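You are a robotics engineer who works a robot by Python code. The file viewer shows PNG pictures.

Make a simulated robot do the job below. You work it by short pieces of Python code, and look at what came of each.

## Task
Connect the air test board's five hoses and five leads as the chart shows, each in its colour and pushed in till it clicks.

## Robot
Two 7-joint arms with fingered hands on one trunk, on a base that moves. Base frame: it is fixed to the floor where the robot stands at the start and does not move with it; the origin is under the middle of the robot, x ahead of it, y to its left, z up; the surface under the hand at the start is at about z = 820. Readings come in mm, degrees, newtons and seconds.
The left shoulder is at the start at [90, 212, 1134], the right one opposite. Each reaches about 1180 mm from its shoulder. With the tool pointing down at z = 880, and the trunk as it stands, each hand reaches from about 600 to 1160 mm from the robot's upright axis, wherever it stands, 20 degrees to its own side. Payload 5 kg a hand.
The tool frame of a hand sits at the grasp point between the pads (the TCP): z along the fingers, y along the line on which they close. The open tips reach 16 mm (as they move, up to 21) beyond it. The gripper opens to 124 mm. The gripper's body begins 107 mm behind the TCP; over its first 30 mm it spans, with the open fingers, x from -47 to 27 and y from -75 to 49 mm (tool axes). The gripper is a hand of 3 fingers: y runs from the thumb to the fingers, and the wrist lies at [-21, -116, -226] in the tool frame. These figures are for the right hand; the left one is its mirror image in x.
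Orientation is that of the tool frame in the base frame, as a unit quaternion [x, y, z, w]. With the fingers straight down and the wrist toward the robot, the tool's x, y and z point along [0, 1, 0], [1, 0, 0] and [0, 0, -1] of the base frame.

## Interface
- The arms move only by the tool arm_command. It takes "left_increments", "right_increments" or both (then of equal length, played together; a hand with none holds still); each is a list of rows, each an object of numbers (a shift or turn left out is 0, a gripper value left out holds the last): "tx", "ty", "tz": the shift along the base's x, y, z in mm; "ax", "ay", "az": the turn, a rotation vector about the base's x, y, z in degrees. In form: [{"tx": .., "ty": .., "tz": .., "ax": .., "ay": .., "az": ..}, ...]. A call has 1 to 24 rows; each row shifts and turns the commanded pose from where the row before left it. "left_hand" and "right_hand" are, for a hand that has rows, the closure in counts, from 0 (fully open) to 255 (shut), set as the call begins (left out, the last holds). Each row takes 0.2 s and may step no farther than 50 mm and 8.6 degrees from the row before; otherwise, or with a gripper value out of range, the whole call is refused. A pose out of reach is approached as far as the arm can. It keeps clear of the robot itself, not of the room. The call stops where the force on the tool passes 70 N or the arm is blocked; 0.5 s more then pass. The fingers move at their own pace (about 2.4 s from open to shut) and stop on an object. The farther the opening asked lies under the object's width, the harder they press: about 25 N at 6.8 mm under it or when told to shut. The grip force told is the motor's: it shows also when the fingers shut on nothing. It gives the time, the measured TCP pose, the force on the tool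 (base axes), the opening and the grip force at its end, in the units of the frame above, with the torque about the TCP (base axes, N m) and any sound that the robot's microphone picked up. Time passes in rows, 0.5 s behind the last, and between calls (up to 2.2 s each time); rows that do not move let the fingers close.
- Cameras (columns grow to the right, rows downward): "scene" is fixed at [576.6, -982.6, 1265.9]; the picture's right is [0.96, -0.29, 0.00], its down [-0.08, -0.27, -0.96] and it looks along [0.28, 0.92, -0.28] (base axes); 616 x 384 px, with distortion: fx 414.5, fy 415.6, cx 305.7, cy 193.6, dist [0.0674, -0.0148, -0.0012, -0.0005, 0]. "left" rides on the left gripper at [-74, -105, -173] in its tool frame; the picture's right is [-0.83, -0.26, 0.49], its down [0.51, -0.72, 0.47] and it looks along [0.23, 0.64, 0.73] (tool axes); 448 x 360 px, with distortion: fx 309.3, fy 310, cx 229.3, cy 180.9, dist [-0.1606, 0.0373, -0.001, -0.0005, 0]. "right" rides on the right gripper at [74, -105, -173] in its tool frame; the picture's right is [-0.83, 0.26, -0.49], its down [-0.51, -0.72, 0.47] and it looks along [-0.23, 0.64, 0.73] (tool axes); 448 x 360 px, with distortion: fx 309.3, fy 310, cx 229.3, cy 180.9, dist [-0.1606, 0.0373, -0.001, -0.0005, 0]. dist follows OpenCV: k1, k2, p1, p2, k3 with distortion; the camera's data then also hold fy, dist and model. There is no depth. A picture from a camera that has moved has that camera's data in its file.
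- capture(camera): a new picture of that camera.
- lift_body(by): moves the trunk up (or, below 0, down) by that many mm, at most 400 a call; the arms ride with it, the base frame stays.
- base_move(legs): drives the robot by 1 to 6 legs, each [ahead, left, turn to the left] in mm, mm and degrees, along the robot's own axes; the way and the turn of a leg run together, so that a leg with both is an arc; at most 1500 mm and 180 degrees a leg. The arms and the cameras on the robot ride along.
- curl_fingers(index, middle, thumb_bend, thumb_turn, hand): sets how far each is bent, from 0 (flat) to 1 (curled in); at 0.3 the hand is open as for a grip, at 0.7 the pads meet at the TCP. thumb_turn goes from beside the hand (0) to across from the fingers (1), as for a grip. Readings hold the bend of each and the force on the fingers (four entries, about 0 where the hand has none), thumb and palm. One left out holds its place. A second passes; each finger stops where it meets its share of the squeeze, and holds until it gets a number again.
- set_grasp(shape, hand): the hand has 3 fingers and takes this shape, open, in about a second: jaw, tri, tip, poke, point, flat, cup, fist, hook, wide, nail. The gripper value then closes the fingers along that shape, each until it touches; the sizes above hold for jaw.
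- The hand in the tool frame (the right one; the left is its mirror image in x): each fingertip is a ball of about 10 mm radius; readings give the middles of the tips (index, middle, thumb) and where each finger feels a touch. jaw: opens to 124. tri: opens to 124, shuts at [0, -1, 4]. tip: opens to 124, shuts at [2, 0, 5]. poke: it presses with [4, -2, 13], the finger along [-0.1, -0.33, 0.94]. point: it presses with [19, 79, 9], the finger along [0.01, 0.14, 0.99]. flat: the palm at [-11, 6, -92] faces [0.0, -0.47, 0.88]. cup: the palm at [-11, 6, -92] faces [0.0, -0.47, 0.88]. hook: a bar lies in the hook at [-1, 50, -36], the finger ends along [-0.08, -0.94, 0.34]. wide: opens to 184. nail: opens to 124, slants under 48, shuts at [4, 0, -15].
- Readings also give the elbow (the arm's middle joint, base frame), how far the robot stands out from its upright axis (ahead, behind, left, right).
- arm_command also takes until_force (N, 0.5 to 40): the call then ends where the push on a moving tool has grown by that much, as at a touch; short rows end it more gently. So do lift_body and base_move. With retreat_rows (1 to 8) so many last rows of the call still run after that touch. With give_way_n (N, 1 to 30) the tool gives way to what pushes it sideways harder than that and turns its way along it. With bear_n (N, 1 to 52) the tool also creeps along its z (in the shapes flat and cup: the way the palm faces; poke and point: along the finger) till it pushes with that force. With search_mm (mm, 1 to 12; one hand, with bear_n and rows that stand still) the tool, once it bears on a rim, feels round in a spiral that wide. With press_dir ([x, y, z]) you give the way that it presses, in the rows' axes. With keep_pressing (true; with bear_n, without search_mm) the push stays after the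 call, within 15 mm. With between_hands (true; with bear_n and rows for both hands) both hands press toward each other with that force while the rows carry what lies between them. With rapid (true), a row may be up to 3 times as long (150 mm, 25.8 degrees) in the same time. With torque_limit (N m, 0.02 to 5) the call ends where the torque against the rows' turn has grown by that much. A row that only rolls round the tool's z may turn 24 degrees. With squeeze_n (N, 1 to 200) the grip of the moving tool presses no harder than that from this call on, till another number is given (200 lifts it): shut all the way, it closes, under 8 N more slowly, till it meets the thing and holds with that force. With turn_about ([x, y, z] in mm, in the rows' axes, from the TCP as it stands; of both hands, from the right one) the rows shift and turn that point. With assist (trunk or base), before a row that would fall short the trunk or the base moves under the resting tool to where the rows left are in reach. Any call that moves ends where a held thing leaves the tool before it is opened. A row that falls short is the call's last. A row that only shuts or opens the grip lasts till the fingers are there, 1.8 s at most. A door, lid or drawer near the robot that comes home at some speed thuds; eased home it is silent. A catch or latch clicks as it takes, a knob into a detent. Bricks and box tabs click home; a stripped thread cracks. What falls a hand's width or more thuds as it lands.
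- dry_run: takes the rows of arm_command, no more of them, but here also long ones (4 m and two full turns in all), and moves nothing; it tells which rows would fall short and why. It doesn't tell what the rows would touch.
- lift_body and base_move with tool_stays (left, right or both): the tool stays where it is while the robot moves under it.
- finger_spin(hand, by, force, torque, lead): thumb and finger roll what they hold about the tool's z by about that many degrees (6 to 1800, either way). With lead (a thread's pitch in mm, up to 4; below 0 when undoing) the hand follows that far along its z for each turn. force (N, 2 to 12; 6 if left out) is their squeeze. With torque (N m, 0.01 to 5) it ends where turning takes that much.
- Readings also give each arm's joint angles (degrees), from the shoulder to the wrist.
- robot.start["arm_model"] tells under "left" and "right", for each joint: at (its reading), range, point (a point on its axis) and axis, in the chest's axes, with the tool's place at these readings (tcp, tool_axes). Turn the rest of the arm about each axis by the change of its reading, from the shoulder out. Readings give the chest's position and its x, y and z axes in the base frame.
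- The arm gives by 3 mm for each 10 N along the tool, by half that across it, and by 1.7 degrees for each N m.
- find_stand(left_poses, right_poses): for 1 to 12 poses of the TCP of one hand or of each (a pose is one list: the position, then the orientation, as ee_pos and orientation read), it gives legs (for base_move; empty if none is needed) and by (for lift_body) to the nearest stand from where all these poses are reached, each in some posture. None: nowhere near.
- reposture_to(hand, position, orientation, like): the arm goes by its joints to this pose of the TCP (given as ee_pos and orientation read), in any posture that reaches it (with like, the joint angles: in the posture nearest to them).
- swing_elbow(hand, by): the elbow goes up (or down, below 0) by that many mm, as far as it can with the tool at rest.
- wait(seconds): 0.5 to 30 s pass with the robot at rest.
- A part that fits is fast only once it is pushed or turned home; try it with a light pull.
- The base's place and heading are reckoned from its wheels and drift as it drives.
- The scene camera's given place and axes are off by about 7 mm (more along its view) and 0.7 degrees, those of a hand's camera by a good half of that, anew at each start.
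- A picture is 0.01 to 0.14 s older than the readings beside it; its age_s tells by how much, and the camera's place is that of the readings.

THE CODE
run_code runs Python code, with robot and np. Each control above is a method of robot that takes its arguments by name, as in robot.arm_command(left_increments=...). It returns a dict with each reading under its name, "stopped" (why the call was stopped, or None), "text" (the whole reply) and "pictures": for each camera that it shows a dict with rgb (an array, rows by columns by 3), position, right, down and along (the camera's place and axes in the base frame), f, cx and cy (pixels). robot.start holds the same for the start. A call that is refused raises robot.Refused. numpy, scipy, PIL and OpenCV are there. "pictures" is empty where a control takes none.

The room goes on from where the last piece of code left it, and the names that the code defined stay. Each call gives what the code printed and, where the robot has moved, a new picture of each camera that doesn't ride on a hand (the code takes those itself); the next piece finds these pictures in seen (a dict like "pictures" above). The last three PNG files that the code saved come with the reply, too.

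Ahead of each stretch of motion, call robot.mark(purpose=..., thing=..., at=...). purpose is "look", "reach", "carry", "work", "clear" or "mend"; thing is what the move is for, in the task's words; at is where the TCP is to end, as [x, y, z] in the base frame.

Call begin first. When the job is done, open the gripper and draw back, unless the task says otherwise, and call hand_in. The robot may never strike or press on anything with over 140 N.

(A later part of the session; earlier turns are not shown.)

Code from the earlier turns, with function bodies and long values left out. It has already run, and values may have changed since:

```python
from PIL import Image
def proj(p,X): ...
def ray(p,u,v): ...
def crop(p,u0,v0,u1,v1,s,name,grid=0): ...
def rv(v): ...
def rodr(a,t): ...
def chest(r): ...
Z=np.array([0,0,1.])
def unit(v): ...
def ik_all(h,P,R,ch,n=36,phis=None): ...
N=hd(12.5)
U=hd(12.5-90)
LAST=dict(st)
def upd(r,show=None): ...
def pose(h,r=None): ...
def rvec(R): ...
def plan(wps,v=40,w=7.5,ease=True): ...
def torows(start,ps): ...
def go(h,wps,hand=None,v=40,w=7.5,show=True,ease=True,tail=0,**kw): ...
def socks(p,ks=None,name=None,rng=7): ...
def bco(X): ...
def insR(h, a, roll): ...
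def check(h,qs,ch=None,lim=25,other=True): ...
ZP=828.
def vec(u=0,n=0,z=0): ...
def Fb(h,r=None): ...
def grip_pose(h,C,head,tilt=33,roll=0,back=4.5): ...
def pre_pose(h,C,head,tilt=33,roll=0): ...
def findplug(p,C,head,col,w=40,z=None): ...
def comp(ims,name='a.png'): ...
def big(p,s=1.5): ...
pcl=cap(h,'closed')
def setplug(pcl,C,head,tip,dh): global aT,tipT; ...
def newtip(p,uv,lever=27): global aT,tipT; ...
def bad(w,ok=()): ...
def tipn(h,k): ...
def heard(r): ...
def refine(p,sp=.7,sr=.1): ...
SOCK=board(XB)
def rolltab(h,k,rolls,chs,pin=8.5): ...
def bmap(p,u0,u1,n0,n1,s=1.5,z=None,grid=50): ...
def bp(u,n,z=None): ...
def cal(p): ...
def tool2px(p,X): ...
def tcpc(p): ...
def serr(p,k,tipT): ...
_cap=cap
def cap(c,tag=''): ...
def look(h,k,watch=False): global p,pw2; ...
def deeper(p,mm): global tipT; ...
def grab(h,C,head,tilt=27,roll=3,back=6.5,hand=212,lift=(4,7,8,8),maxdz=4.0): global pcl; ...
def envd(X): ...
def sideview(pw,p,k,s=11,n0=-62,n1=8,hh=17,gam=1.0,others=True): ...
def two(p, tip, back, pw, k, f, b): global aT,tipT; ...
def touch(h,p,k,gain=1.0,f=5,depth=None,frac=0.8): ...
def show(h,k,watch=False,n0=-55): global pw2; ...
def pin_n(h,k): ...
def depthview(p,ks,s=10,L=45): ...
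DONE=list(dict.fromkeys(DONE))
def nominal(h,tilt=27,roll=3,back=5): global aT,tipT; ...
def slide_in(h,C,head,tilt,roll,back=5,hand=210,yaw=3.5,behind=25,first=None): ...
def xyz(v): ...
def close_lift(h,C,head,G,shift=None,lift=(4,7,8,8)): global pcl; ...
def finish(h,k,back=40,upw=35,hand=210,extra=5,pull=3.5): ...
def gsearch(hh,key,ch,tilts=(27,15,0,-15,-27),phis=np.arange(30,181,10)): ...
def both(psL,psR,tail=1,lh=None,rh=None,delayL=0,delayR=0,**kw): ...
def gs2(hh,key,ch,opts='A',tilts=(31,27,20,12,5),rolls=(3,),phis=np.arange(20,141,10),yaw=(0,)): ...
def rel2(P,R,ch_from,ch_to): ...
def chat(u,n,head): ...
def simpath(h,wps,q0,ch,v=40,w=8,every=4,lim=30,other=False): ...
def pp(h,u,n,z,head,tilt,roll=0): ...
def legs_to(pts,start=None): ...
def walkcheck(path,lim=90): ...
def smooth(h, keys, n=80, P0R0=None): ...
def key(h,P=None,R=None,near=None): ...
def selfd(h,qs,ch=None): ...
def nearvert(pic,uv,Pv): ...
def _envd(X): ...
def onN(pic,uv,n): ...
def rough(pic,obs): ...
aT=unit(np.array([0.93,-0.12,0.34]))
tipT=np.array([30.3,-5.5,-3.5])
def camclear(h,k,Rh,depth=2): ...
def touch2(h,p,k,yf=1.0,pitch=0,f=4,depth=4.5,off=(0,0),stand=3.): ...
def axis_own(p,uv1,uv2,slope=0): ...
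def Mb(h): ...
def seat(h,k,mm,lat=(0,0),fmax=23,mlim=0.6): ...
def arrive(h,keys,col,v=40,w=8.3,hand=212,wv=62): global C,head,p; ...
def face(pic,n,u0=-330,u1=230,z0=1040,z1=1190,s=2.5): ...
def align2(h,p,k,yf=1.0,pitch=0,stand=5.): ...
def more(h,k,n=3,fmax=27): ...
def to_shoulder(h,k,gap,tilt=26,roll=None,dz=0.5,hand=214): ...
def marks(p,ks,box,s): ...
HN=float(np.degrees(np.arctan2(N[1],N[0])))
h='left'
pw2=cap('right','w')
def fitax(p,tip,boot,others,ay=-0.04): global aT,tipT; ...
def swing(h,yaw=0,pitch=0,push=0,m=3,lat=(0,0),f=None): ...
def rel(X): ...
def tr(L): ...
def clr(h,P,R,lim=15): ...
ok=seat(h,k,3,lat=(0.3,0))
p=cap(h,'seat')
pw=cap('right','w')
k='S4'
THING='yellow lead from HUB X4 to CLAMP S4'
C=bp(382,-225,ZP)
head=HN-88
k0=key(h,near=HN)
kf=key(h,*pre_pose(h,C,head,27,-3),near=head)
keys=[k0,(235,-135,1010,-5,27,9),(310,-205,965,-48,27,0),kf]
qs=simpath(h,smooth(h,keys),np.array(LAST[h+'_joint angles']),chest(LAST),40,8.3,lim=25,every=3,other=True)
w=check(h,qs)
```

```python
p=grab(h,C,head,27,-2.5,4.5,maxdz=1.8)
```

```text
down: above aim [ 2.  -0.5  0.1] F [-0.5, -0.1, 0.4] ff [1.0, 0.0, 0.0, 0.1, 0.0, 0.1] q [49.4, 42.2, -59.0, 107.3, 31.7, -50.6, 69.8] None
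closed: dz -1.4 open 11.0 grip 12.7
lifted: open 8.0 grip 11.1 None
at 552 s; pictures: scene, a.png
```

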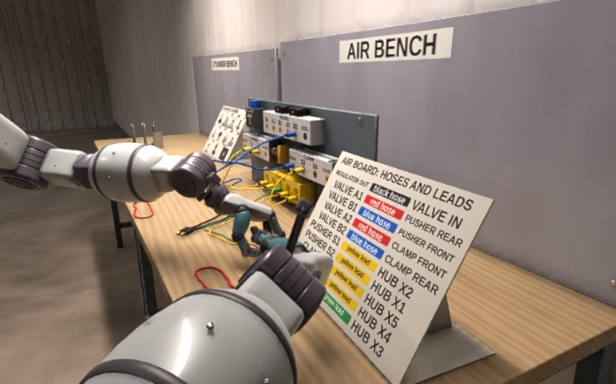

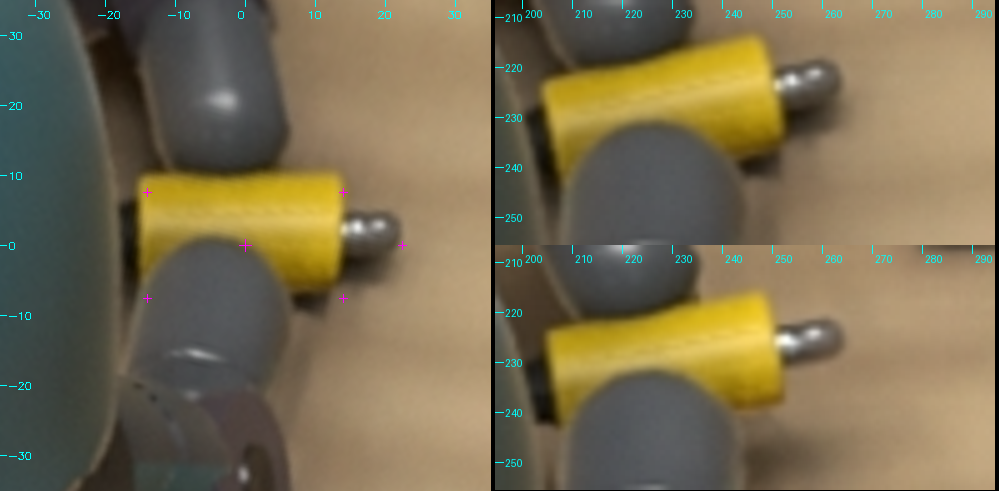

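```python
setplug(pcl,C,head,(22.2,2.0),0); deeper(p,1.0)
newtip(p,(264,224.8)); aT=unit(np.array([aT[0],-0.04,aT[2]])); print(tipT.round(1),aT.round(3))
rolltab(h,k,[-15,-10,-5,0],[chest(LAST)])
R=insR(h,aT,-8); P=SOCK[k]-17*N-R@tipT; kf=key(h,P,R,near=HN); k0=key(h,near=head); print(k0,kf)
keys=[k0,(368,-228,915,head+12,34,-3),(330,-185,975,head+48,38,-5),(262,-95,995,kf[3]-12,kf[4]+4,-7),(233,-58,kf[2]+2,kf[3],kf[4],kf[5]),kf]
wl=smooth(h,keys); qs=simpath(h,wl,np.array(LAST[h+'_joint angles']),chest(LAST),26,6,lim=25,every=4,other=True)
```

```text
tipT [-26.9  -2.7  -2.7] aT [-0.886 -0.06   0.459] px [[263.6 221.4]]
[-25.8  -4.   -1. ] [-0.866 -0.04   0.498]
S4 roll -15 {'pS3': (-2, 'iPIP'), 'cS3': (2, 'iPIP')} 23@80 37@100 |
S4 roll -10 {'pS3': (3, 'iPIP'), 'cS3': (7, 'iPIP')} 24@80 33@100 |
S4 roll -5 {'pS3': (9, 'iPIP'), 'cS3': (13, 'iPIP')} 21@80 32@110 |
S4 roll 0 {'pS3': (14, 'mPIP')} 20@90 31@110 |
(np.float64(380.7), np.float64(-226.4), np.float64(854.9), np.float64(-66.9), np.float64(27.2), np.float64(-2.6)) (np.float64(228.9), np.float64(-43.3), np.float64(982.9), np.float64(17.1), np.float64(29.6), np.float64(-8.0))
   0 [ 379. -227.  868.] [ 50.  43. -57. 111.  33. -53.  71.] m 33 elb [ -23. -680. 1045.]
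   4 [ 356. -220.  942.] [ 46.  43. -48. 119.  24. -64.  92.] m 25 elb [ -22. -698. 1034.]
   8 [ 333. -189.  973.] [ 46.  36. -45. 119.  11. -81. 109.] m 25 elb [  21. -673. 1005.]
   12 [ 282. -122.  993.] [ 52.  28. -42. 109.   5. -96. 118.] m 19 elb [  71. -609. 1006.]
   16 [232. -54. 984.] [  60.   20.  -40.   90.    2. -105.  123.] m 10 elb [ 122. -543. 1028.]
   17 [229. -43. 983.] [  61.   20.  -40.   88.    3. -103.  123.] m 12 elb [ 125. -538. 1032.]
  min m 10 {('cS3', 'iDIP'): (20, 17), ('cS3', 'iPIP'): (13, 17), ('cS3', 'mPIP'): (18, 17), ('pS3', 'iDIP'): (19, 17), ('pS3', 'iPIP'): (16, 17)}
at 552 s; pictures: none, as the robot has not moved
```

```python
R=insR(h,aT,-3); P=SOCK[k]-17*N-R@tipT; kf=key(h,P,R,near=HN)
keys=[k0,(368,-228,915,head+12,34,-3),(330,-185,975,head+48,38,-3),(262,-95,995,kf[3]-12,kf[4]+4,-3),(233,-58,kf[2]+2,kf[3],kf[4],kf[5]),kf]
robot.mark(purpose='carry',thing=THING,at=list(map(float,P)))
r=go(h,smooth(h,keys),v=26,w=6,tail=2)
look(h,k,True)
```

```text
t 556.6 stop None P [874.1, 145.7, 968.9] F [-0.3, 1.1, 0.2] M [0.02, -0.03, 0.0] open 6.1 grip 10.9
   q [60.7, 19.1, -41.8, 87.9, -2.3, -104.2, 121.3] elb [369.3, 112.7, 1033.4] tips [[-6.2, 13.4, -13.9], [11.2, -1.7, -71.7], [-4.9, -15.1, -17.0]] ff [11.7, 0.0, 0.0, 0.0, 10.9, 0.0]
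    ["left joints allow a turn about the tool's z of: [360.0, -30.0]"]
socks ['S4', 'CF'] [ 0.4 -0.  -0.  -0.  -0.1 -0. ]
err u,n,z [ -0.1 -17.2  -0.1] axis [0.01 1.   0.  ] tip px [[264.  224.8]]
at 557 s; pictures: scene, a.png
```

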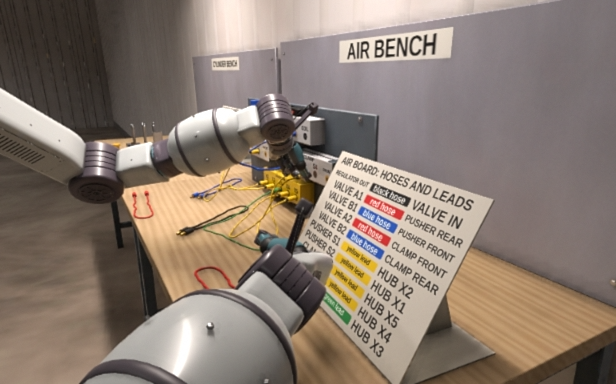

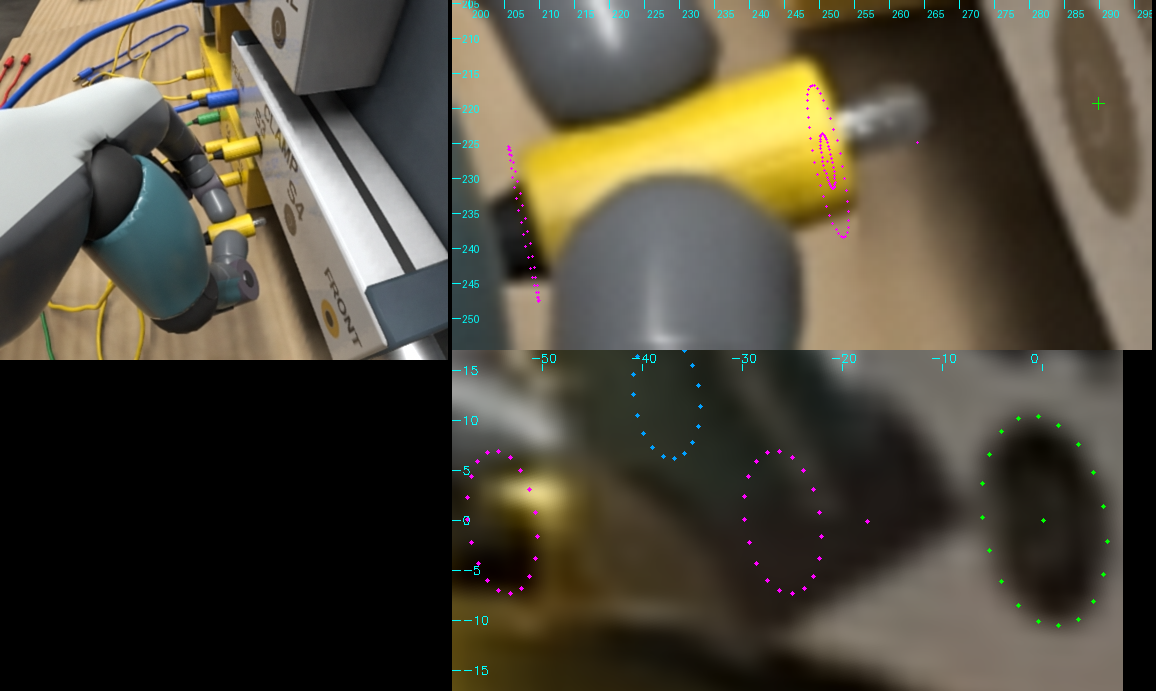

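```python
import re,json
def touches(h):
    l=[x for x in LAST['text'].split('\n') if x.startswith(h+'_touch')][0]; return [np.array(json.loads(m)) for m in re.findall(r'\[[-0-9., ]+\]',l)]
P,R=tcpc(p); T_=touches(h); print(T_,[rel(P+R@t) for t in T_],rel(P+R@np.mean(T_,0)))
pw=[cap('right','w') for i in range(4)]; pa=dict(pw[0]); pa['rgb']=np.mean([x['rgb'] for x in pw],0).astype(np.uint8); pa['dd']=pw2['dd']
u,v=proj(cal(pa),[SOCK[k]])[0]; print(u,v); u,v=int(u),int(v)
a=np.array(crop(pa,u-18,v-4,u+18,v+40,14,'tmp.jpg',5)); a=(255*(a/255.)**.6).astype(np.uint8)
ps=[cap('scene') for i in range(4)]; pb=dict(ps[0]); pb['rgb']=np.mean([x['rgb'] for x in ps],0).astype(np.uint8)
u,v=proj(cal(pb),[SOCK[k]])[0]; print(u,v); u,v=int(u),int(v)
b=np.array(crop(pb,u-30,v-18,u+8,v+18,16,'tmp.jpg',5)); b=(255*(b/255.)**.7).astype(np.uint8)
comp([a,b])
```

```text
[array([ -4.8,   6.1, -12.4]), array([ -3.6,  -7.4, -14.5])] [array([ -9.5, -41.7,  -1.3]), array([  4. , -43.3,   0.6])] [ -2.7 -42.5  -0.3]
99.25851745995692 155.5533355755374
314.5394408577078 173.7884811569181
at 557 s; pictures: a.png
```

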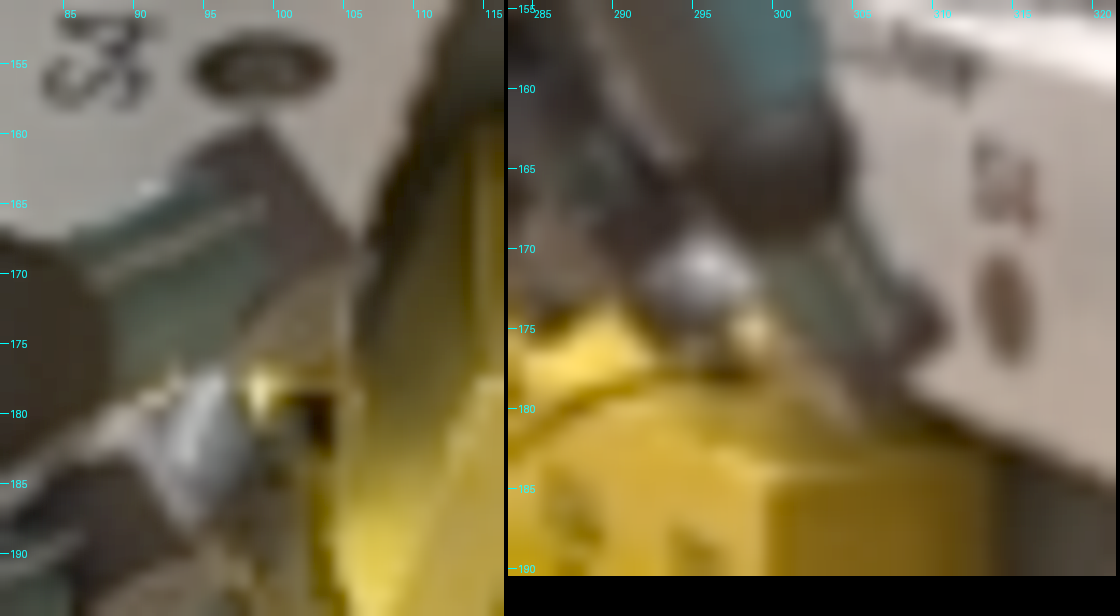

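```python
c1=cal(p); B=tr([(c1,205,238.3),(cal(pa),102.7,180.2)]); B2=tr([(c1,205,238.3),(cal(pb),297,177.5)]); print(rel(B),rel(B2))
Mid=P+R@np.mean(T_,0); n1=unit(np.cross(ray(c1,265.5,220),ray(c1,205,238.3))); print('pinch off plane',(Mid-c1['position'])@n1, 'pinch px',proj(c1,[Mid]))
d=ray(c1,265.5,220); 
for t in np.arange(196,212,2):
    T=c1['position']+d*t; a=unit(T-B); print(t,rel(T),'len',np.linalg.norm(T-B).round(1),'yaw',np.degrees(np.arctan2(a@U,a@N)).round(1),'pitch',np.degrees(np.arcsin(a[2])).round(1),'at pinch',rel(B+a*((Mid-B)@a)),'aT',(R.T@a).round(2))
```

```text
[ -0.8 -55.   -3.7] [ -1.4 -55.8  -3.8]
pinch off plane 1.653857423973193 pinch px [[224.80801788 229.63564583]]
196 [ -0.8 -16.7   4.4] len 39.1 yaw 0.1 pitch 12.0 at pinch [ -0.8 -42.4  -1. ] aT [-0.95 -0.04  0.31]
198 [ -1.7 -16.2   2.7] len 39.3 yaw -1.4 pitch 9.4 at pinch [ -1.1 -42.3  -1.6] aT [-0.94 -0.02  0.35]
200 [ -2.7 -15.8   1. ] len 39.5 yaw -2.7 pitch 6.9 at pinch [ -1.4 -42.2  -2.2] aT [-0.92  0.01  0.39]
202 [ -3.6 -15.3  -0.7] len 39.8 yaw -4.1 pitch 4.4 at pinch [ -1.7 -42.3  -2.7] aT [-0.9   0.03  0.43]
204 [ -4.6 -14.9  -2.4] len 40.3 yaw -5.4 pitch 1.9 at pinch [ -2.  -42.4  -3.3] aT [-0.88  0.06  0.47]
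206 [ -5.5 -14.4  -4.1] len 40.8 yaw -6.6 pitch -0.5 at pinch [ -2.3 -42.5  -3.8] aT [-0.86  0.08  0.5 ]
208 [ -6.5 -14.   -5.8] len 41.4 yaw -7.9 pitch -2.9 at pinch [ -2.5 -42.7  -4.3] aT [-0.84  0.11  0.53]
210 [ -7.4 -13.5  -7.5] len 42.1 yaw -9.1 pitch -5.1 at pinch [ -2.7 -42.9  -4.8] aT [-0.82  0.13  0.56]
at 557 s; pictures: none, as the robot has not moved
```

```python
T=c1['position']+d*199; tipT=R.T@(T-P); aT=R.T@unit(T-B); print(tipT.round(1),aT.round(3),serr(p,k,tipT).round(1))
r=touch2(h,p,k,0.7,5,f=4,depth=5.5)
p=cap(h,'touch'); print(r['left_opening'],r['left_fingertips'])
comp([crop(p,198,200,298,260,7,'tmp.jpg',5)])
```

```text
[-28.2  -2.2  -2.1] [-0.929 -0.005  0.37 ] [ -2.2 -15.8   1.9]
touch stopped in row 8 (le [-0.3  0.2 -0.1] [-0.2 -0.7 -0.9] grip 16.0 []
6.5 [[-6.2, 13.4, -13.9], [13.0, -1.9, -71.2], [-4.0, -15.3, -16.9]]
at 559 s; pictures: scene, a.png
```

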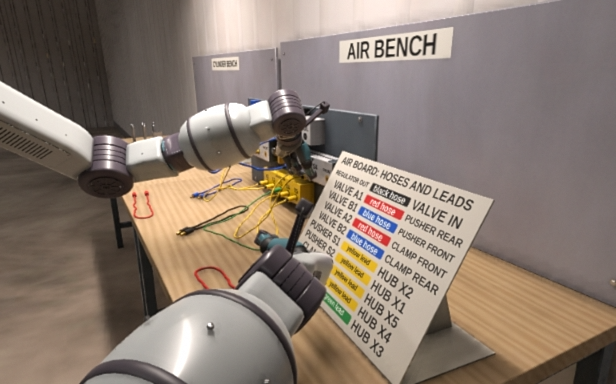

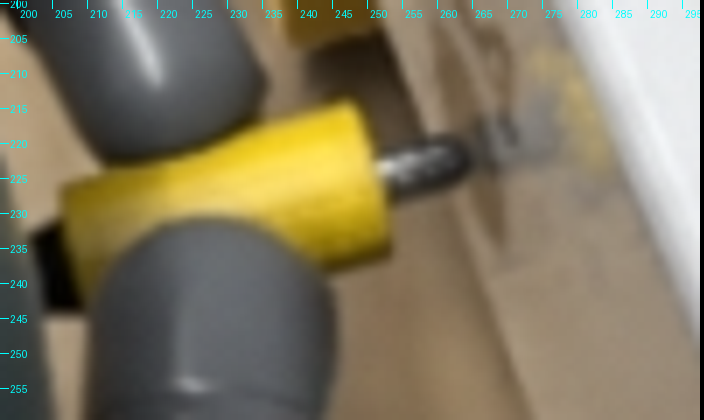

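```python
def avg(c,n=5):
    L=[_cap(c,'') for i in range(n)]; q=dict(cap(c,'avg')); q['rgb']=np.mean([x['rgb'] for x in L],0).round().astype(np.uint8); return q
def sides(k,wu=(18,18),wv=(8,36)):
    global pa,pb
    o='right' if h=='left' else 'left'; pa=avg(o); pa['dd']=pw2['dd']; u,v=proj(cal(pa),[SOCK[k]])[0]; print(round(u,1),round(v,1)); u,v=int(u),int(v)
    a=np.array(crop(pa,u-wu[0],v-wv[0],u+wu[1],v+wv[1],14,'tmp.jpg',5)); a=(255*(a/255.)**.6).astype(np.uint8)
    pb=avg('scene'); u,v=proj(cal(pb),[SOCK[k]])[0]; print(round(u,1),round(v,1)); u,v=int(u),int(v)
    b=np.array(crop(pb,u-28,v-18,u+10,v+18,16,'tmp.jpg',5)); b=(255*(b/255.)**.7).astype(np.uint8)
    comp([a,b])
sides(k); so=socks(p,['CF'],rng=4); refine(p); print(p['dd'].round(1),proj(cal(p),[SOCK[k]]).round(1)); P,R=tcpc(p); T_=touches(h); print([rel(P+R@t) for t in T_],rel(P+R@np.mean(T_,0)))
print([x for x in LAST['text'].split('\n') if 'stop' in x][:2])
```

```text
99.3 155.6
314.5 173.8
[0. 0. 0. 0. 0. 0.] [[266.6 219.4]]
[array([ -7.8, -26.8,  -1.7]), array([  7.3, -27.4,  -0.6])] [ -0.2 -27.1  -1.1]
["stopped in row 8 (left hand): the force on the tool changed by as much as was asked; the commanded pose now lies on the row's line, as far along as the tool got"]
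at 559 s; pictures: a.png
```

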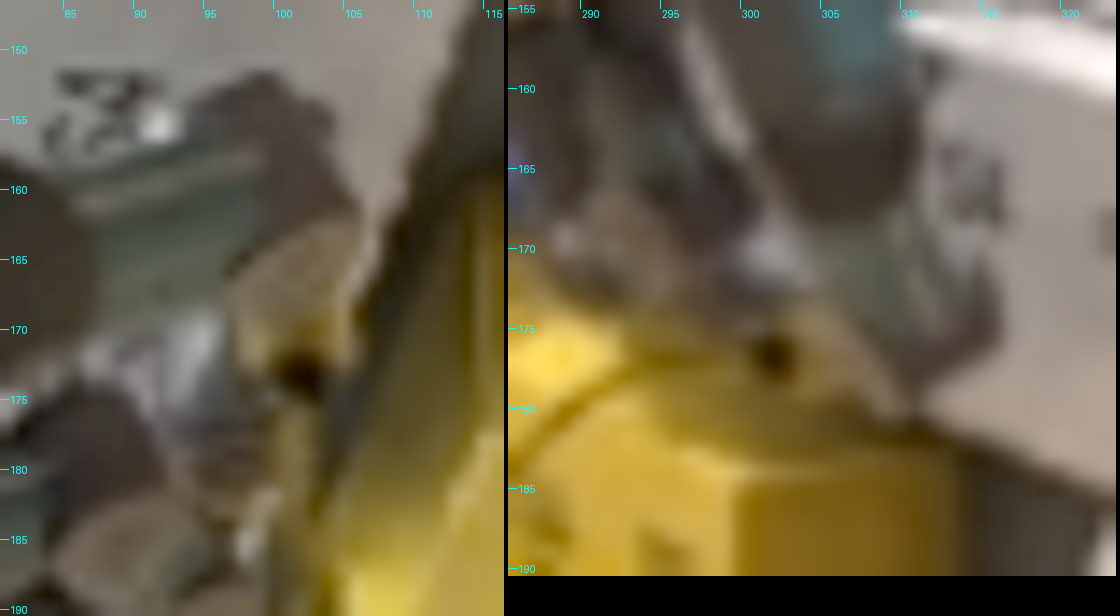

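```python
p=avg(h,3); so=socks(p,['CF','COIL'],rng=4); refine(p); print(list(so),p['dd'].round(1),proj(cal(p),[SOCK[k]]).round(1)); c1=cal(p)
B=tr([(c1,203.5,238.5),(cal(pa),102,173.3)]); B2=tr([(c1,203.5,238.5),(cal(pb),302,177)]); print(rel(B),rel(B2))
def onu(pc,uv,u):
    d=ray(pc,*uv); return rel(pc['position']+d*((SOCK[k]+u*U-pc['position'])@U)/(d@U))
print([onu(cal(pa),x,0).tolist() for x in[(102,173.3),(101,177),(101.3,181),(101.8,185)]]); print([onu(cal(pb),x,0).tolist() for x in[(302,177),(297,177),(293,177.8),(290,179.3)]])
comp([crop(p,198,200,298,260,7,'tmp.jpg',5),sideview(pa,p,k,s=9,n0=-75,gam=.6)])
```

```text
[] [0. 0. 0. 0. 0. 0.] [[266.6 219.4]]
[  0.7 -40.9  -2.8] [ -0.1 -41.3  -3.7]
[[-0.0, -39.4, -3.3], [-0.0, -47.5, -1.0], [-0.0, -56.1, -1.1], [-0.0, -64.5, -1.5]]
[[-0.0, -40.7, -4.0], [-0.0, -56.5, -1.9], [-0.0, -69.1, -2.6], [-0.0, -78.5, -5.6]]
at 559 s; pictures: a.png
```

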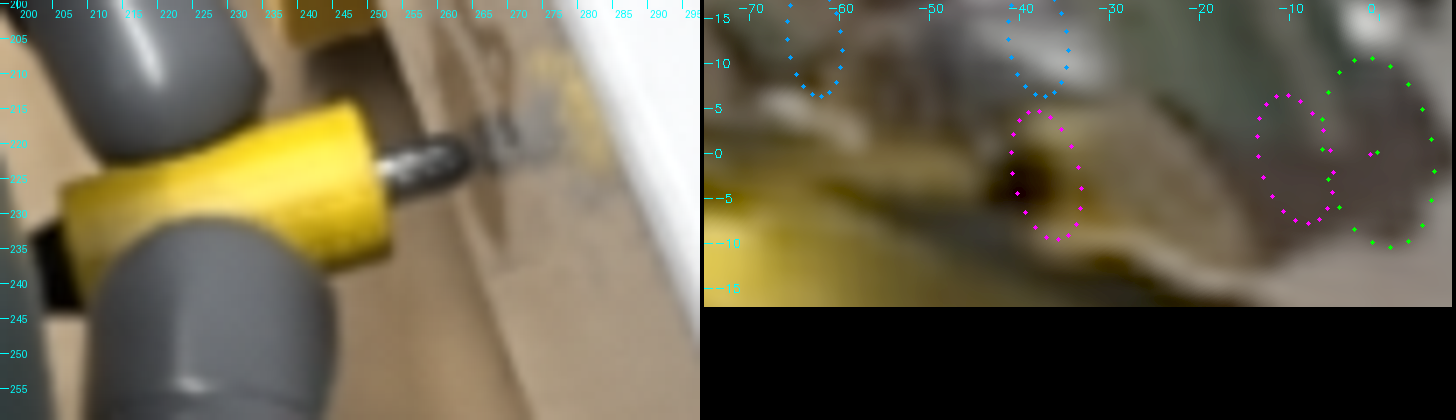

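```python
P,R=tcpc(p); T=SOCK[k]-1.8*U-4.2*Z; B=SOCK[k]+0.3*U-41*N-3.2*Z; tipT=R.T@(T-P); aT=R.T@unit(T-B); print(tipT.round(1),aT.round(3),tool2px(p,tipT))
P,R=pose(h); T0=P+R@tipT; w=np.radians(rvec(rodr(U,np.radians(3))@rodr(Z,np.radians(-2))))
ps=[(T0+D-rv(w*t)@R@tipT,rv(w*t)@R) for t,D in[(.3,-2*N+.5*U+1*Z),(1,-2*N+1.8*U+4.2*Z)]]
rows=torows((P,R),ps)+[vec(0,1.3,0)]*6
r=upd(robot.arm_command(left_increments=rows,until_force=4)); print(r['stopped'] and r['stopped'][:20],tipn(h,k),Fb(h),r['left_grip_force'],r['left_opening'],heard(r))
p=cap(h,'touch'); comp([crop(p,198,200,298,260,7,'tmp.jpg',5)])
```

```text
[-27.3  -0.1   1.8] [-0.894  0.033  0.446] [[265.67905141 220.30786065]]
stopped in row 8 (le [-0.2  4.2 -0.1] [-1.9  0.7  0. ] 19.6 6.0 []
at 561 s; pictures: scene, a.png
```

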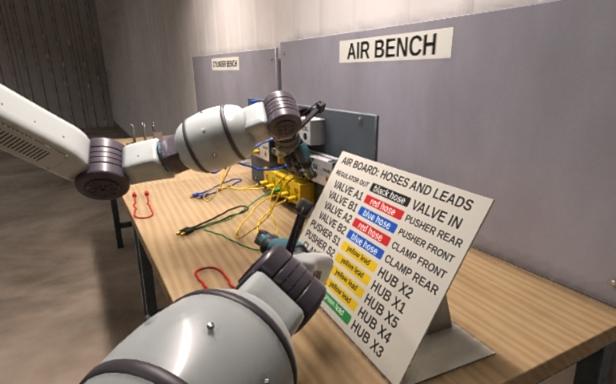

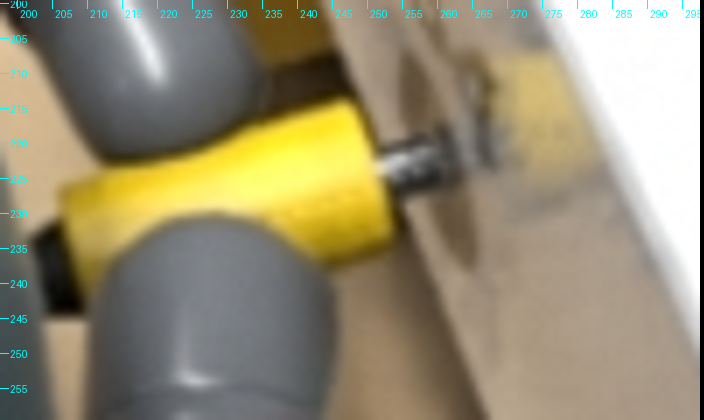

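```python
ok=seat(h,k,6,lat=(-0.8,0)); print(ok,LAST['left_opening'],LAST['left_fingertips'])
p=cap(h,'seat'); comp([crop(p,198,200,298,260,7,'tmp.jpg',5)]); P,R=tcpc(p); T_=touches(h); print([rel(P+R@t) for t in T_],rel(P+R@np.mean(T_,0)))
```

```text
seat [-1.4  8.3 -0.5] [-3.7 -9.  -1.7] [ 0.09 -0.05  0.05] grip 25.2 [] None
seat [-1.1  9.4 -0.5] [  0.2 -13.2   0.9] [ 0.11 -0.05  0.03] grip 24.9 [] None
False 6.0 [[-6.2, 13.4, -13.9], [13.0, -1.9, -71.2], [-2.3, -14.3, -17.4]]
[array([ -7.9, -17.5,  -2.8]), array([  6. , -17.8,  -0.5])] [ -0.9 -17.7  -1.6]
at 563 s; pictures: scene, a.png
```

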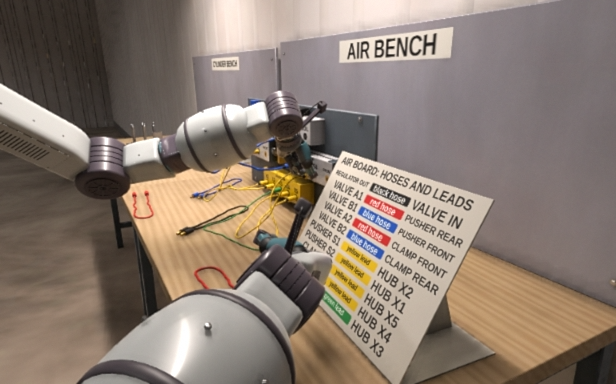

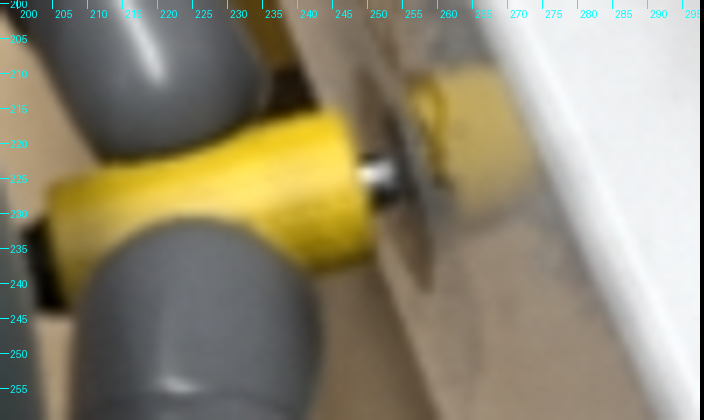

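```python
ok=more(h,k,2,24); print(ok)
if ok: print(finish(h,k,back=35,upw=35,extra=0))
pw=cap('right','w'); pw['dd']=pw2['dd']; p=cap(h,'after')
comp([big(pw,1.5),big(p,1.5)])
```

```text
[-1.  12.6  0.4] [ -1.4 -11.8   1.2] [ 0.11 -0.02  0.08] grip 25.4 open 6.1 ['heard: snap'] None
True
pull [ 0.2 -0.1 -0.2] [] 20.5
t 568.5 stop None P [848.3, 138.9, 1000.6] F [-0.4, 0.5, 0.7] M [-0.07, 0.04, 0.04] open 23.9 grip 0.1
   q [60.3, 21.0, -40.1, 94.3, -0.3, -108.4, 116.4] elb [358.2, 123.3, 1033.9] tips [[-4.4, 20.6, -12.7], [11.4, -4.1, -57.1], [-2.6, -21.4, -16.4]] ff [0.0, 0.0, 0.1, 0.1, 0.0, 0.1]
    ["left joints allow a turn about the tool's z of: [130.0, -10.0]"]
True
at 569 s; pictures: scene, a.png
```

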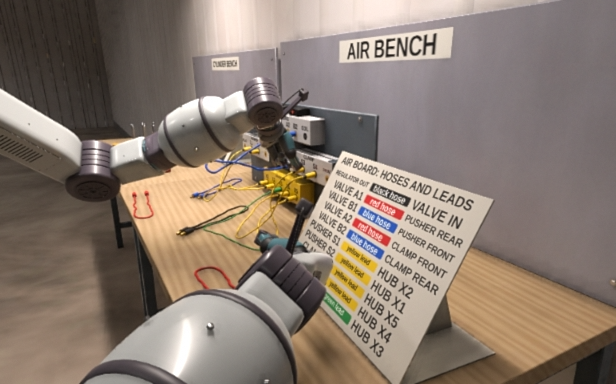

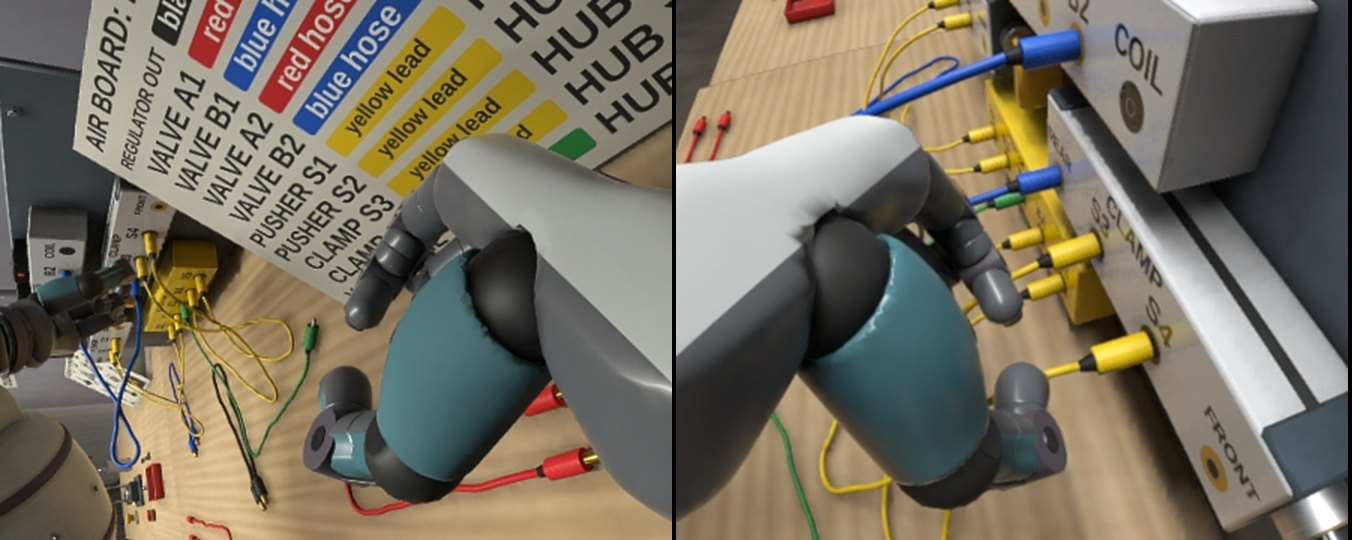

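```python
k='COIL'; THING='green lead to VALVE COIL'
f=findplug(pw,bp(325,-182,ZP),HN-38,'g'); print(f,bco(f[0]))
C=bp(326,-182,ZP); head=HN-40
k0=key(h,near=HN); kf=key(h,*pre_pose(h,C,head,27,-2.5),near=head); print(k0,kf)
keys=[k0,(262,-135,1005,2,27,-3),(290,-200,950,-18,27,-2.5),kf]
qs=simpath(h,smooth(h,keys),np.array(LAST[h+'_joint angles']),chest(LAST),40,8.3,lim=25,every=3,other=True)
G,R=grip_pose(h,C,head+3.5,27,-2.5); print(clr(h,G,R,40)); [print(s[0],s[1].round(),round(s[2])) for s in ik_all(h,G,R,chest(LAST),phis=[50,70])]
comp([bmap(pw,100,480,-380,-100,s=2.4)])
```

```text
(array([759.00498989,  14.25258055, 828.        ]), np.float64(-56.94452274014415), np.float64(41.5563217830642), np.float64(29.12179476140144)) [[ 324.48650669 -183.53324437  828.        ]]
(np.float64(227.9), np.float64(-69.3), np.float64(1015.6), np.float64(13.8), np.float64(27.8), np.float64(-2.6)) (np.float64(296.1), np.float64(-217.6), np.float64(886.0), np.float64(-25.3), np.float64(27.0), np.float64(-2.5))
   0 [ 239.  -89. 1015.] [  59.   22.  -40.   98.    1. -109.  115.] m 6 elb [ 108. -556. 1026.]
   3 [ 283. -183.  974.] [ 48.  32. -42. 116.   7. -99. 106.] m 16 elb [  49. -645.  999.]
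   6 [ 296. -218.  886.] [ 41.  38. -45. 116.   8. -82. 102.] m 28 elb [  19. -708.  990.]
  min m 6 {}
{'table': (0, 'itip')}
50 [ 42.  32. -50. 107.   3. -79. 107.] 36
70 [ 59.  39. -72. 107.  11. -77. 123.] 37
at 569 s; pictures: a.png
```

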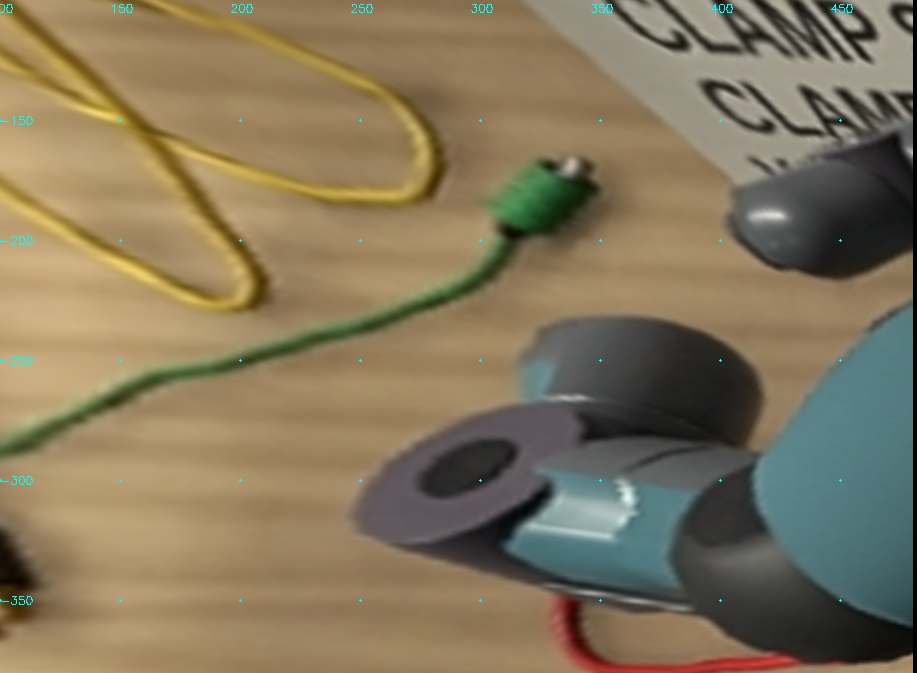

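```python
arrive(h,keys,'g')
```

```text
t 570.6 stop None P [720.8, 33.4, 873.6] F [-0.2, -0.1, 1.2] M [0.0, 0.05, 0.03] open 21.6 grip 0.0
   q [40.8, 37.7, -45.2, 115.9, 8.4, -81.6, 101.6] elb [174.5, 179.0, 991.8] tips [[-5.1, 21.2, -15.0], [13.0, -4.6, -56.6], [-4.0, -20.6, -15.7]] ff [0.0, 0.0, 0.0, 0.0, 0.0, 0.0]
    ["left joints allow a turn about the tool's z of: [360.0, -50.0]"]
(array([760.21224246,  12.09674621, 828.        ]), np.float64(-31.9930486455065), np.float64(31.74554928806579), np.float64(16.400038857377165))
board [[ 326.9 -182.9  828. ]]
at 571 s; pictures: scene, a.png
```

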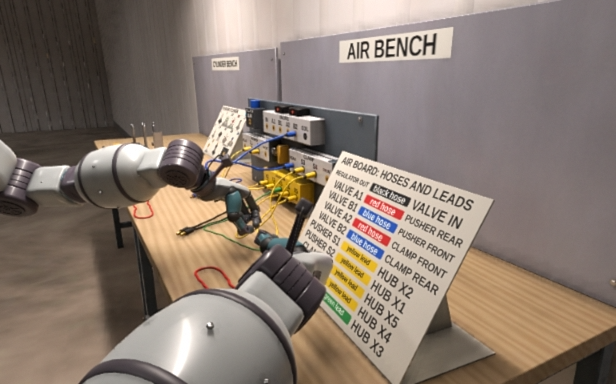

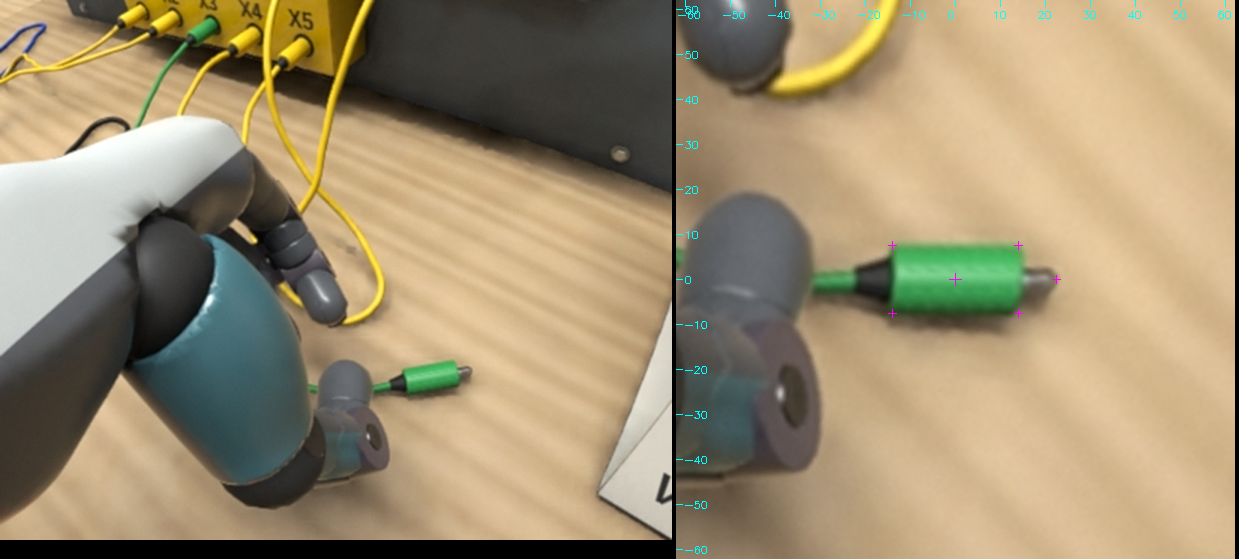

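```python
p=grab(h,C,head,27,-2.5,5.0,maxdz=1.8)
```

```text
down: above aim [ 1.3 -1.   0.4] F [2.7, 0.6, 6.2] ff [4.9, 0.1, 0.0, 0.0, 1.3, 0.0] q [41.5, 33.0, -48.1, 106.6, 5.6, -74.0, 100.3] None
closed: dz -1.3 open 10.1 grip 12.5
lifted: open 6.8 grip 11.4 None
at 576 s; pictures: scene, a.png
```

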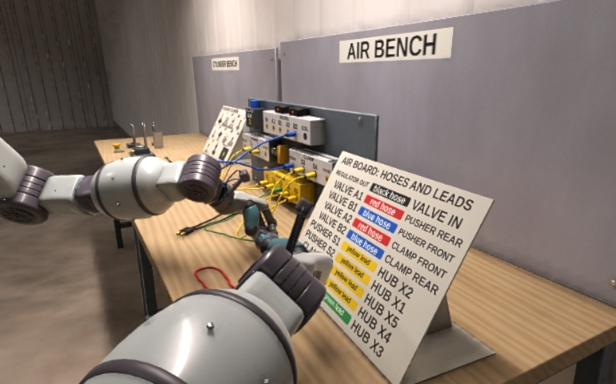

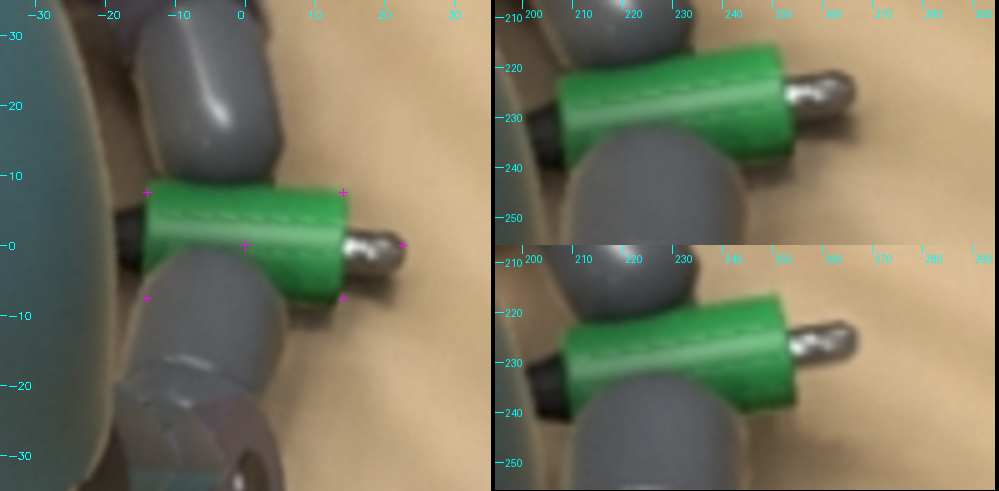

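```python
setplug(pcl,C,head,(22.8,-0.7),-3); newtip(p,(266.8,225.0)); deeper(p,2.0); aT=unit(np.array([-0.89,-0.02,0.455])); print(tipT.round(1),aT.round(3))
rolltab(h,k,[5,10,15,20],[chest(LAST)])
R=insR(h,aT,14); P=SOCK[k]-17*N-R@tipT; kf=key(h,P,R,near=HN); k0=key(h,near=head); print(k0,kf)
keys=[k0,(312,-195,925,head+6,34,0),(275,-170,1030,head+24,40,6),(205,-95,1088,kf[3]-5,kf[4]+5,12),(179,-58,kf[2]+2,kf[3],kf[4],kf[5]),kf]
wl=smooth(h,keys); qs=simpath(h,wl,np.array(LAST[h+'_joint angles']),chest(LAST),26,6,lim=25,every=3,other=True)
```

```text
tipT [-27.9  -4.7  -2.2] aT [-0.882 -0.115  0.457] px [[266.3 223.4]]
[-27.3  -4.6  -0.1] [-0.89  -0.02   0.455]
COIL roll 5 {'pB2': (9, 'iDIP'), 'cB2': (11, 'mPIP')} 21@100 26@110 |
COIL roll 10 {'pB2': (11, 'iDIP')} 21@110 23@110 |
COIL roll 15 {'pB2': (14, 'iDIP')} 19@110 23@120 |
COIL roll 20 {} 19@120 21@120 |
(np.float64(323.9), np.float64(-185.0), np.float64(853.3), np.float64(-28.4), np.float64(27.1), np.float64(-2.6)) (np.float64(173.6), np.float64(-44.9), np.float64(1084.9), np.float64(15.9), np.float64(27.4), np.float64(14.0))
   0 [ 322. -188.  868.] [ 42.  34. -46. 111.   7. -76. 100.] m 33 elb [  41. -692.  980.]
   3 [ 308. -194.  940.] [ 41.  36. -43. 118.   5. -79. 104.] m 26 elb [  26. -701.  987.]
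   6 [ 287. -179. 1008.] [ 44.  33. -41. 121.  -3. -89. 110.] m 23 elb [  43. -675.  986.]
   9 [ 250. -147. 1061.] [  51.   29.  -41.  116.  -10. -102.  110.] m 13 elb [  68. -619. 1001.]
   12 [ 205.  -96. 1088.] [  60.   24.  -41.  103.  -13. -111.  107.] m 4 elb [  94. -555. 1037.]
   15 [ 174.  -45. 1085.] [  66.   21.  -42.   90.  -14. -111.  106.] m 4 elb [ 115. -514. 1066.]
  min m 2 {('cB2', 'iDIP'): (19, 15), ('pB2', 'iDIP'): (18, 15), ('cB2', 'mPIP'): (25, 15)}
at 576 s; pictures: none, as the robot has not moved
```

```python
print(robot.dry_run(left_increments=torows(pose(h),plan([pose(h)]+wl,26,6)))['text'][:30])
robot.mark(purpose='carry',thing=THING,at=list(map(float,P)))
r=go(h,wl,v=26,w=6,tail=2)
look(h,k,True)
```

```text
every row is in reach
left fin
t 579.9 stop None P [855.0, 202.4, 1070.5] F [-0.8, -0.8, -0.2] M [-0.03, 0.0, -0.02] open 6.8 grip 11.2
   q [66.0, 20.8, -42.4, 89.8, -13.6, -111.4, 106.0] elb [386.2, 129.8, 1067.4] tips [[-7.2, 12.8, -15.1], [12.9, -2.6, -72.9], [-2.6, -14.5, -16.4]] ff [9.5, 0.0, 0.1, 0.1, 9.0, 0.0]
    ["left joints allow a turn about the tool's z of: [300.0, -100.0]"]
socks ['COIL'] [ 1.8 -0.5 -0.1 -0.  -0.1  0. ]
err u,n,z [ -1.3 -17.9  -0.4] axis [-0.  1. -0.] tip px [[266.8 225. ]]
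at 580 s; pictures: scene, a.png
```

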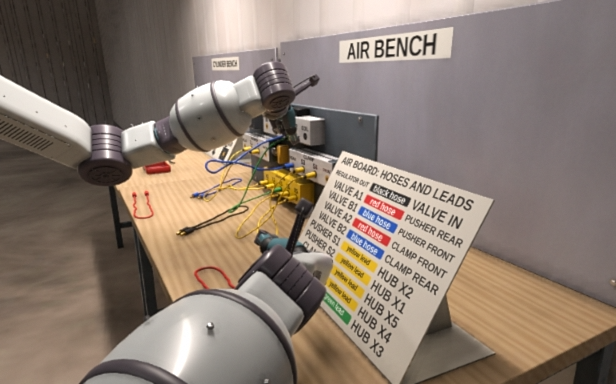

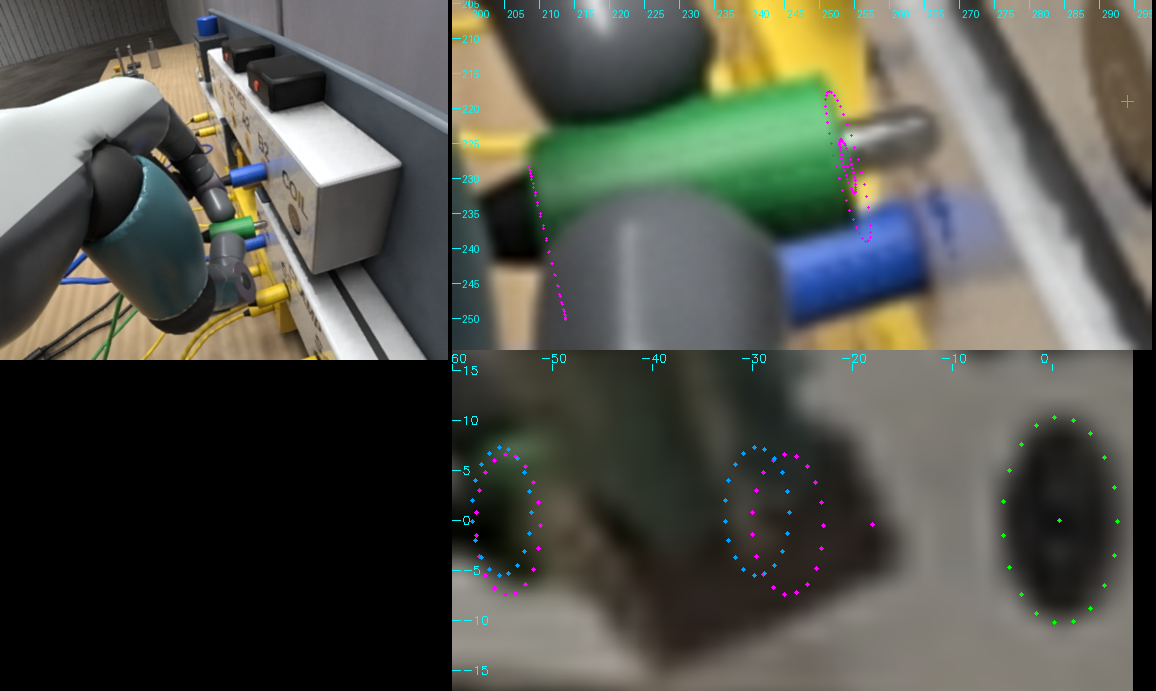

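```python
pa=avg('right'); pa['dd']=pw2['dd']; pb=avg('scene')
P,R=tcpc(p); T_=touches(h); print([rel(P+R@t) for t in T_],rel(P+R@np.mean(T_,0)))
a=sideview(pa,p,k,s=9,n0=-100,gam=.6,others=False); b=sideview(pb,p,k,s=9,n0=-100,gam=.6,others=False); Image.fromarray(np.vstack([a,b])).save('a.png')
```

```text
[array([-11.3, -45.1,   3. ]), array([  2.6, -45.5,  -0.7])] [ -4.4 -45.3   1.2]
at 580 s; pictures: a.png
```

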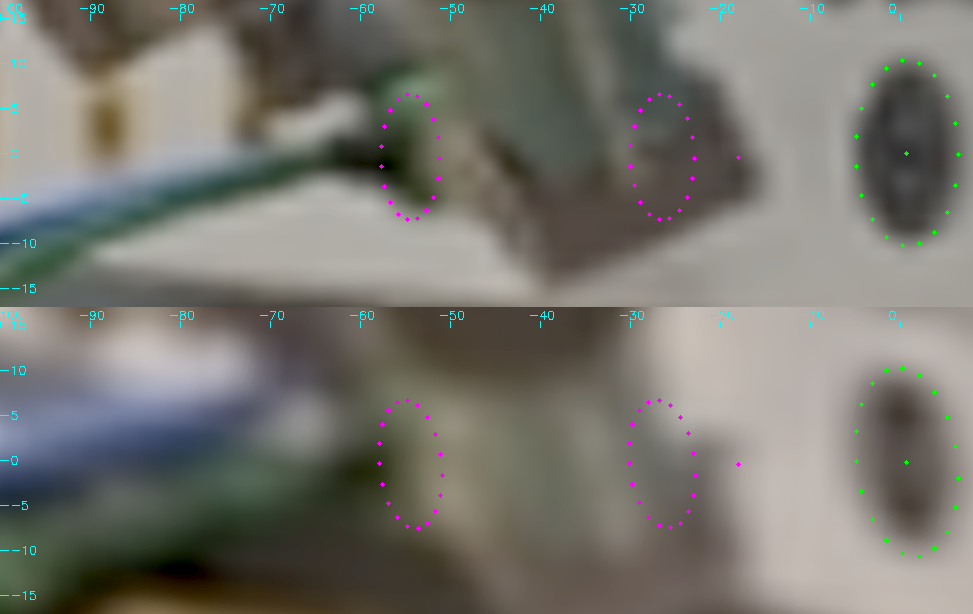

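```python
two(p,(266.5,223.5),(205,236.5),pa,k,(-18,0.3),(-57,0.6))
r=touch2(h,p,k,0.7,0,f=4,depth=5.5)
p=cap(h,'touch'); print(r['left_opening'],r['left_fingertips'],r['left_joint angles'])
comp([crop(p,198,200,298,260,7,'tmp.jpg',5)])
```

```text
tipT [-27.6  -3.9  -0.6] aT [-0.89  -0.067  0.451] axis [ 0.045  0.999 -0.007] err [ -2.  -17.9   0.3]
touch stopped in row 10 (l [1.1 1.9 1.9] [-0.9 -2.8 -1.7] grip 22.4 []
5.8 [[-6.5, 13.3, -14.5], [13.1, -2.4, -70.8], [-4.4, -15.1, -16.5]] [67.8, 18.4, -42.3, 85.0, -14.7, -110.5, 106.7]
at 583 s; pictures: scene, a.png
```

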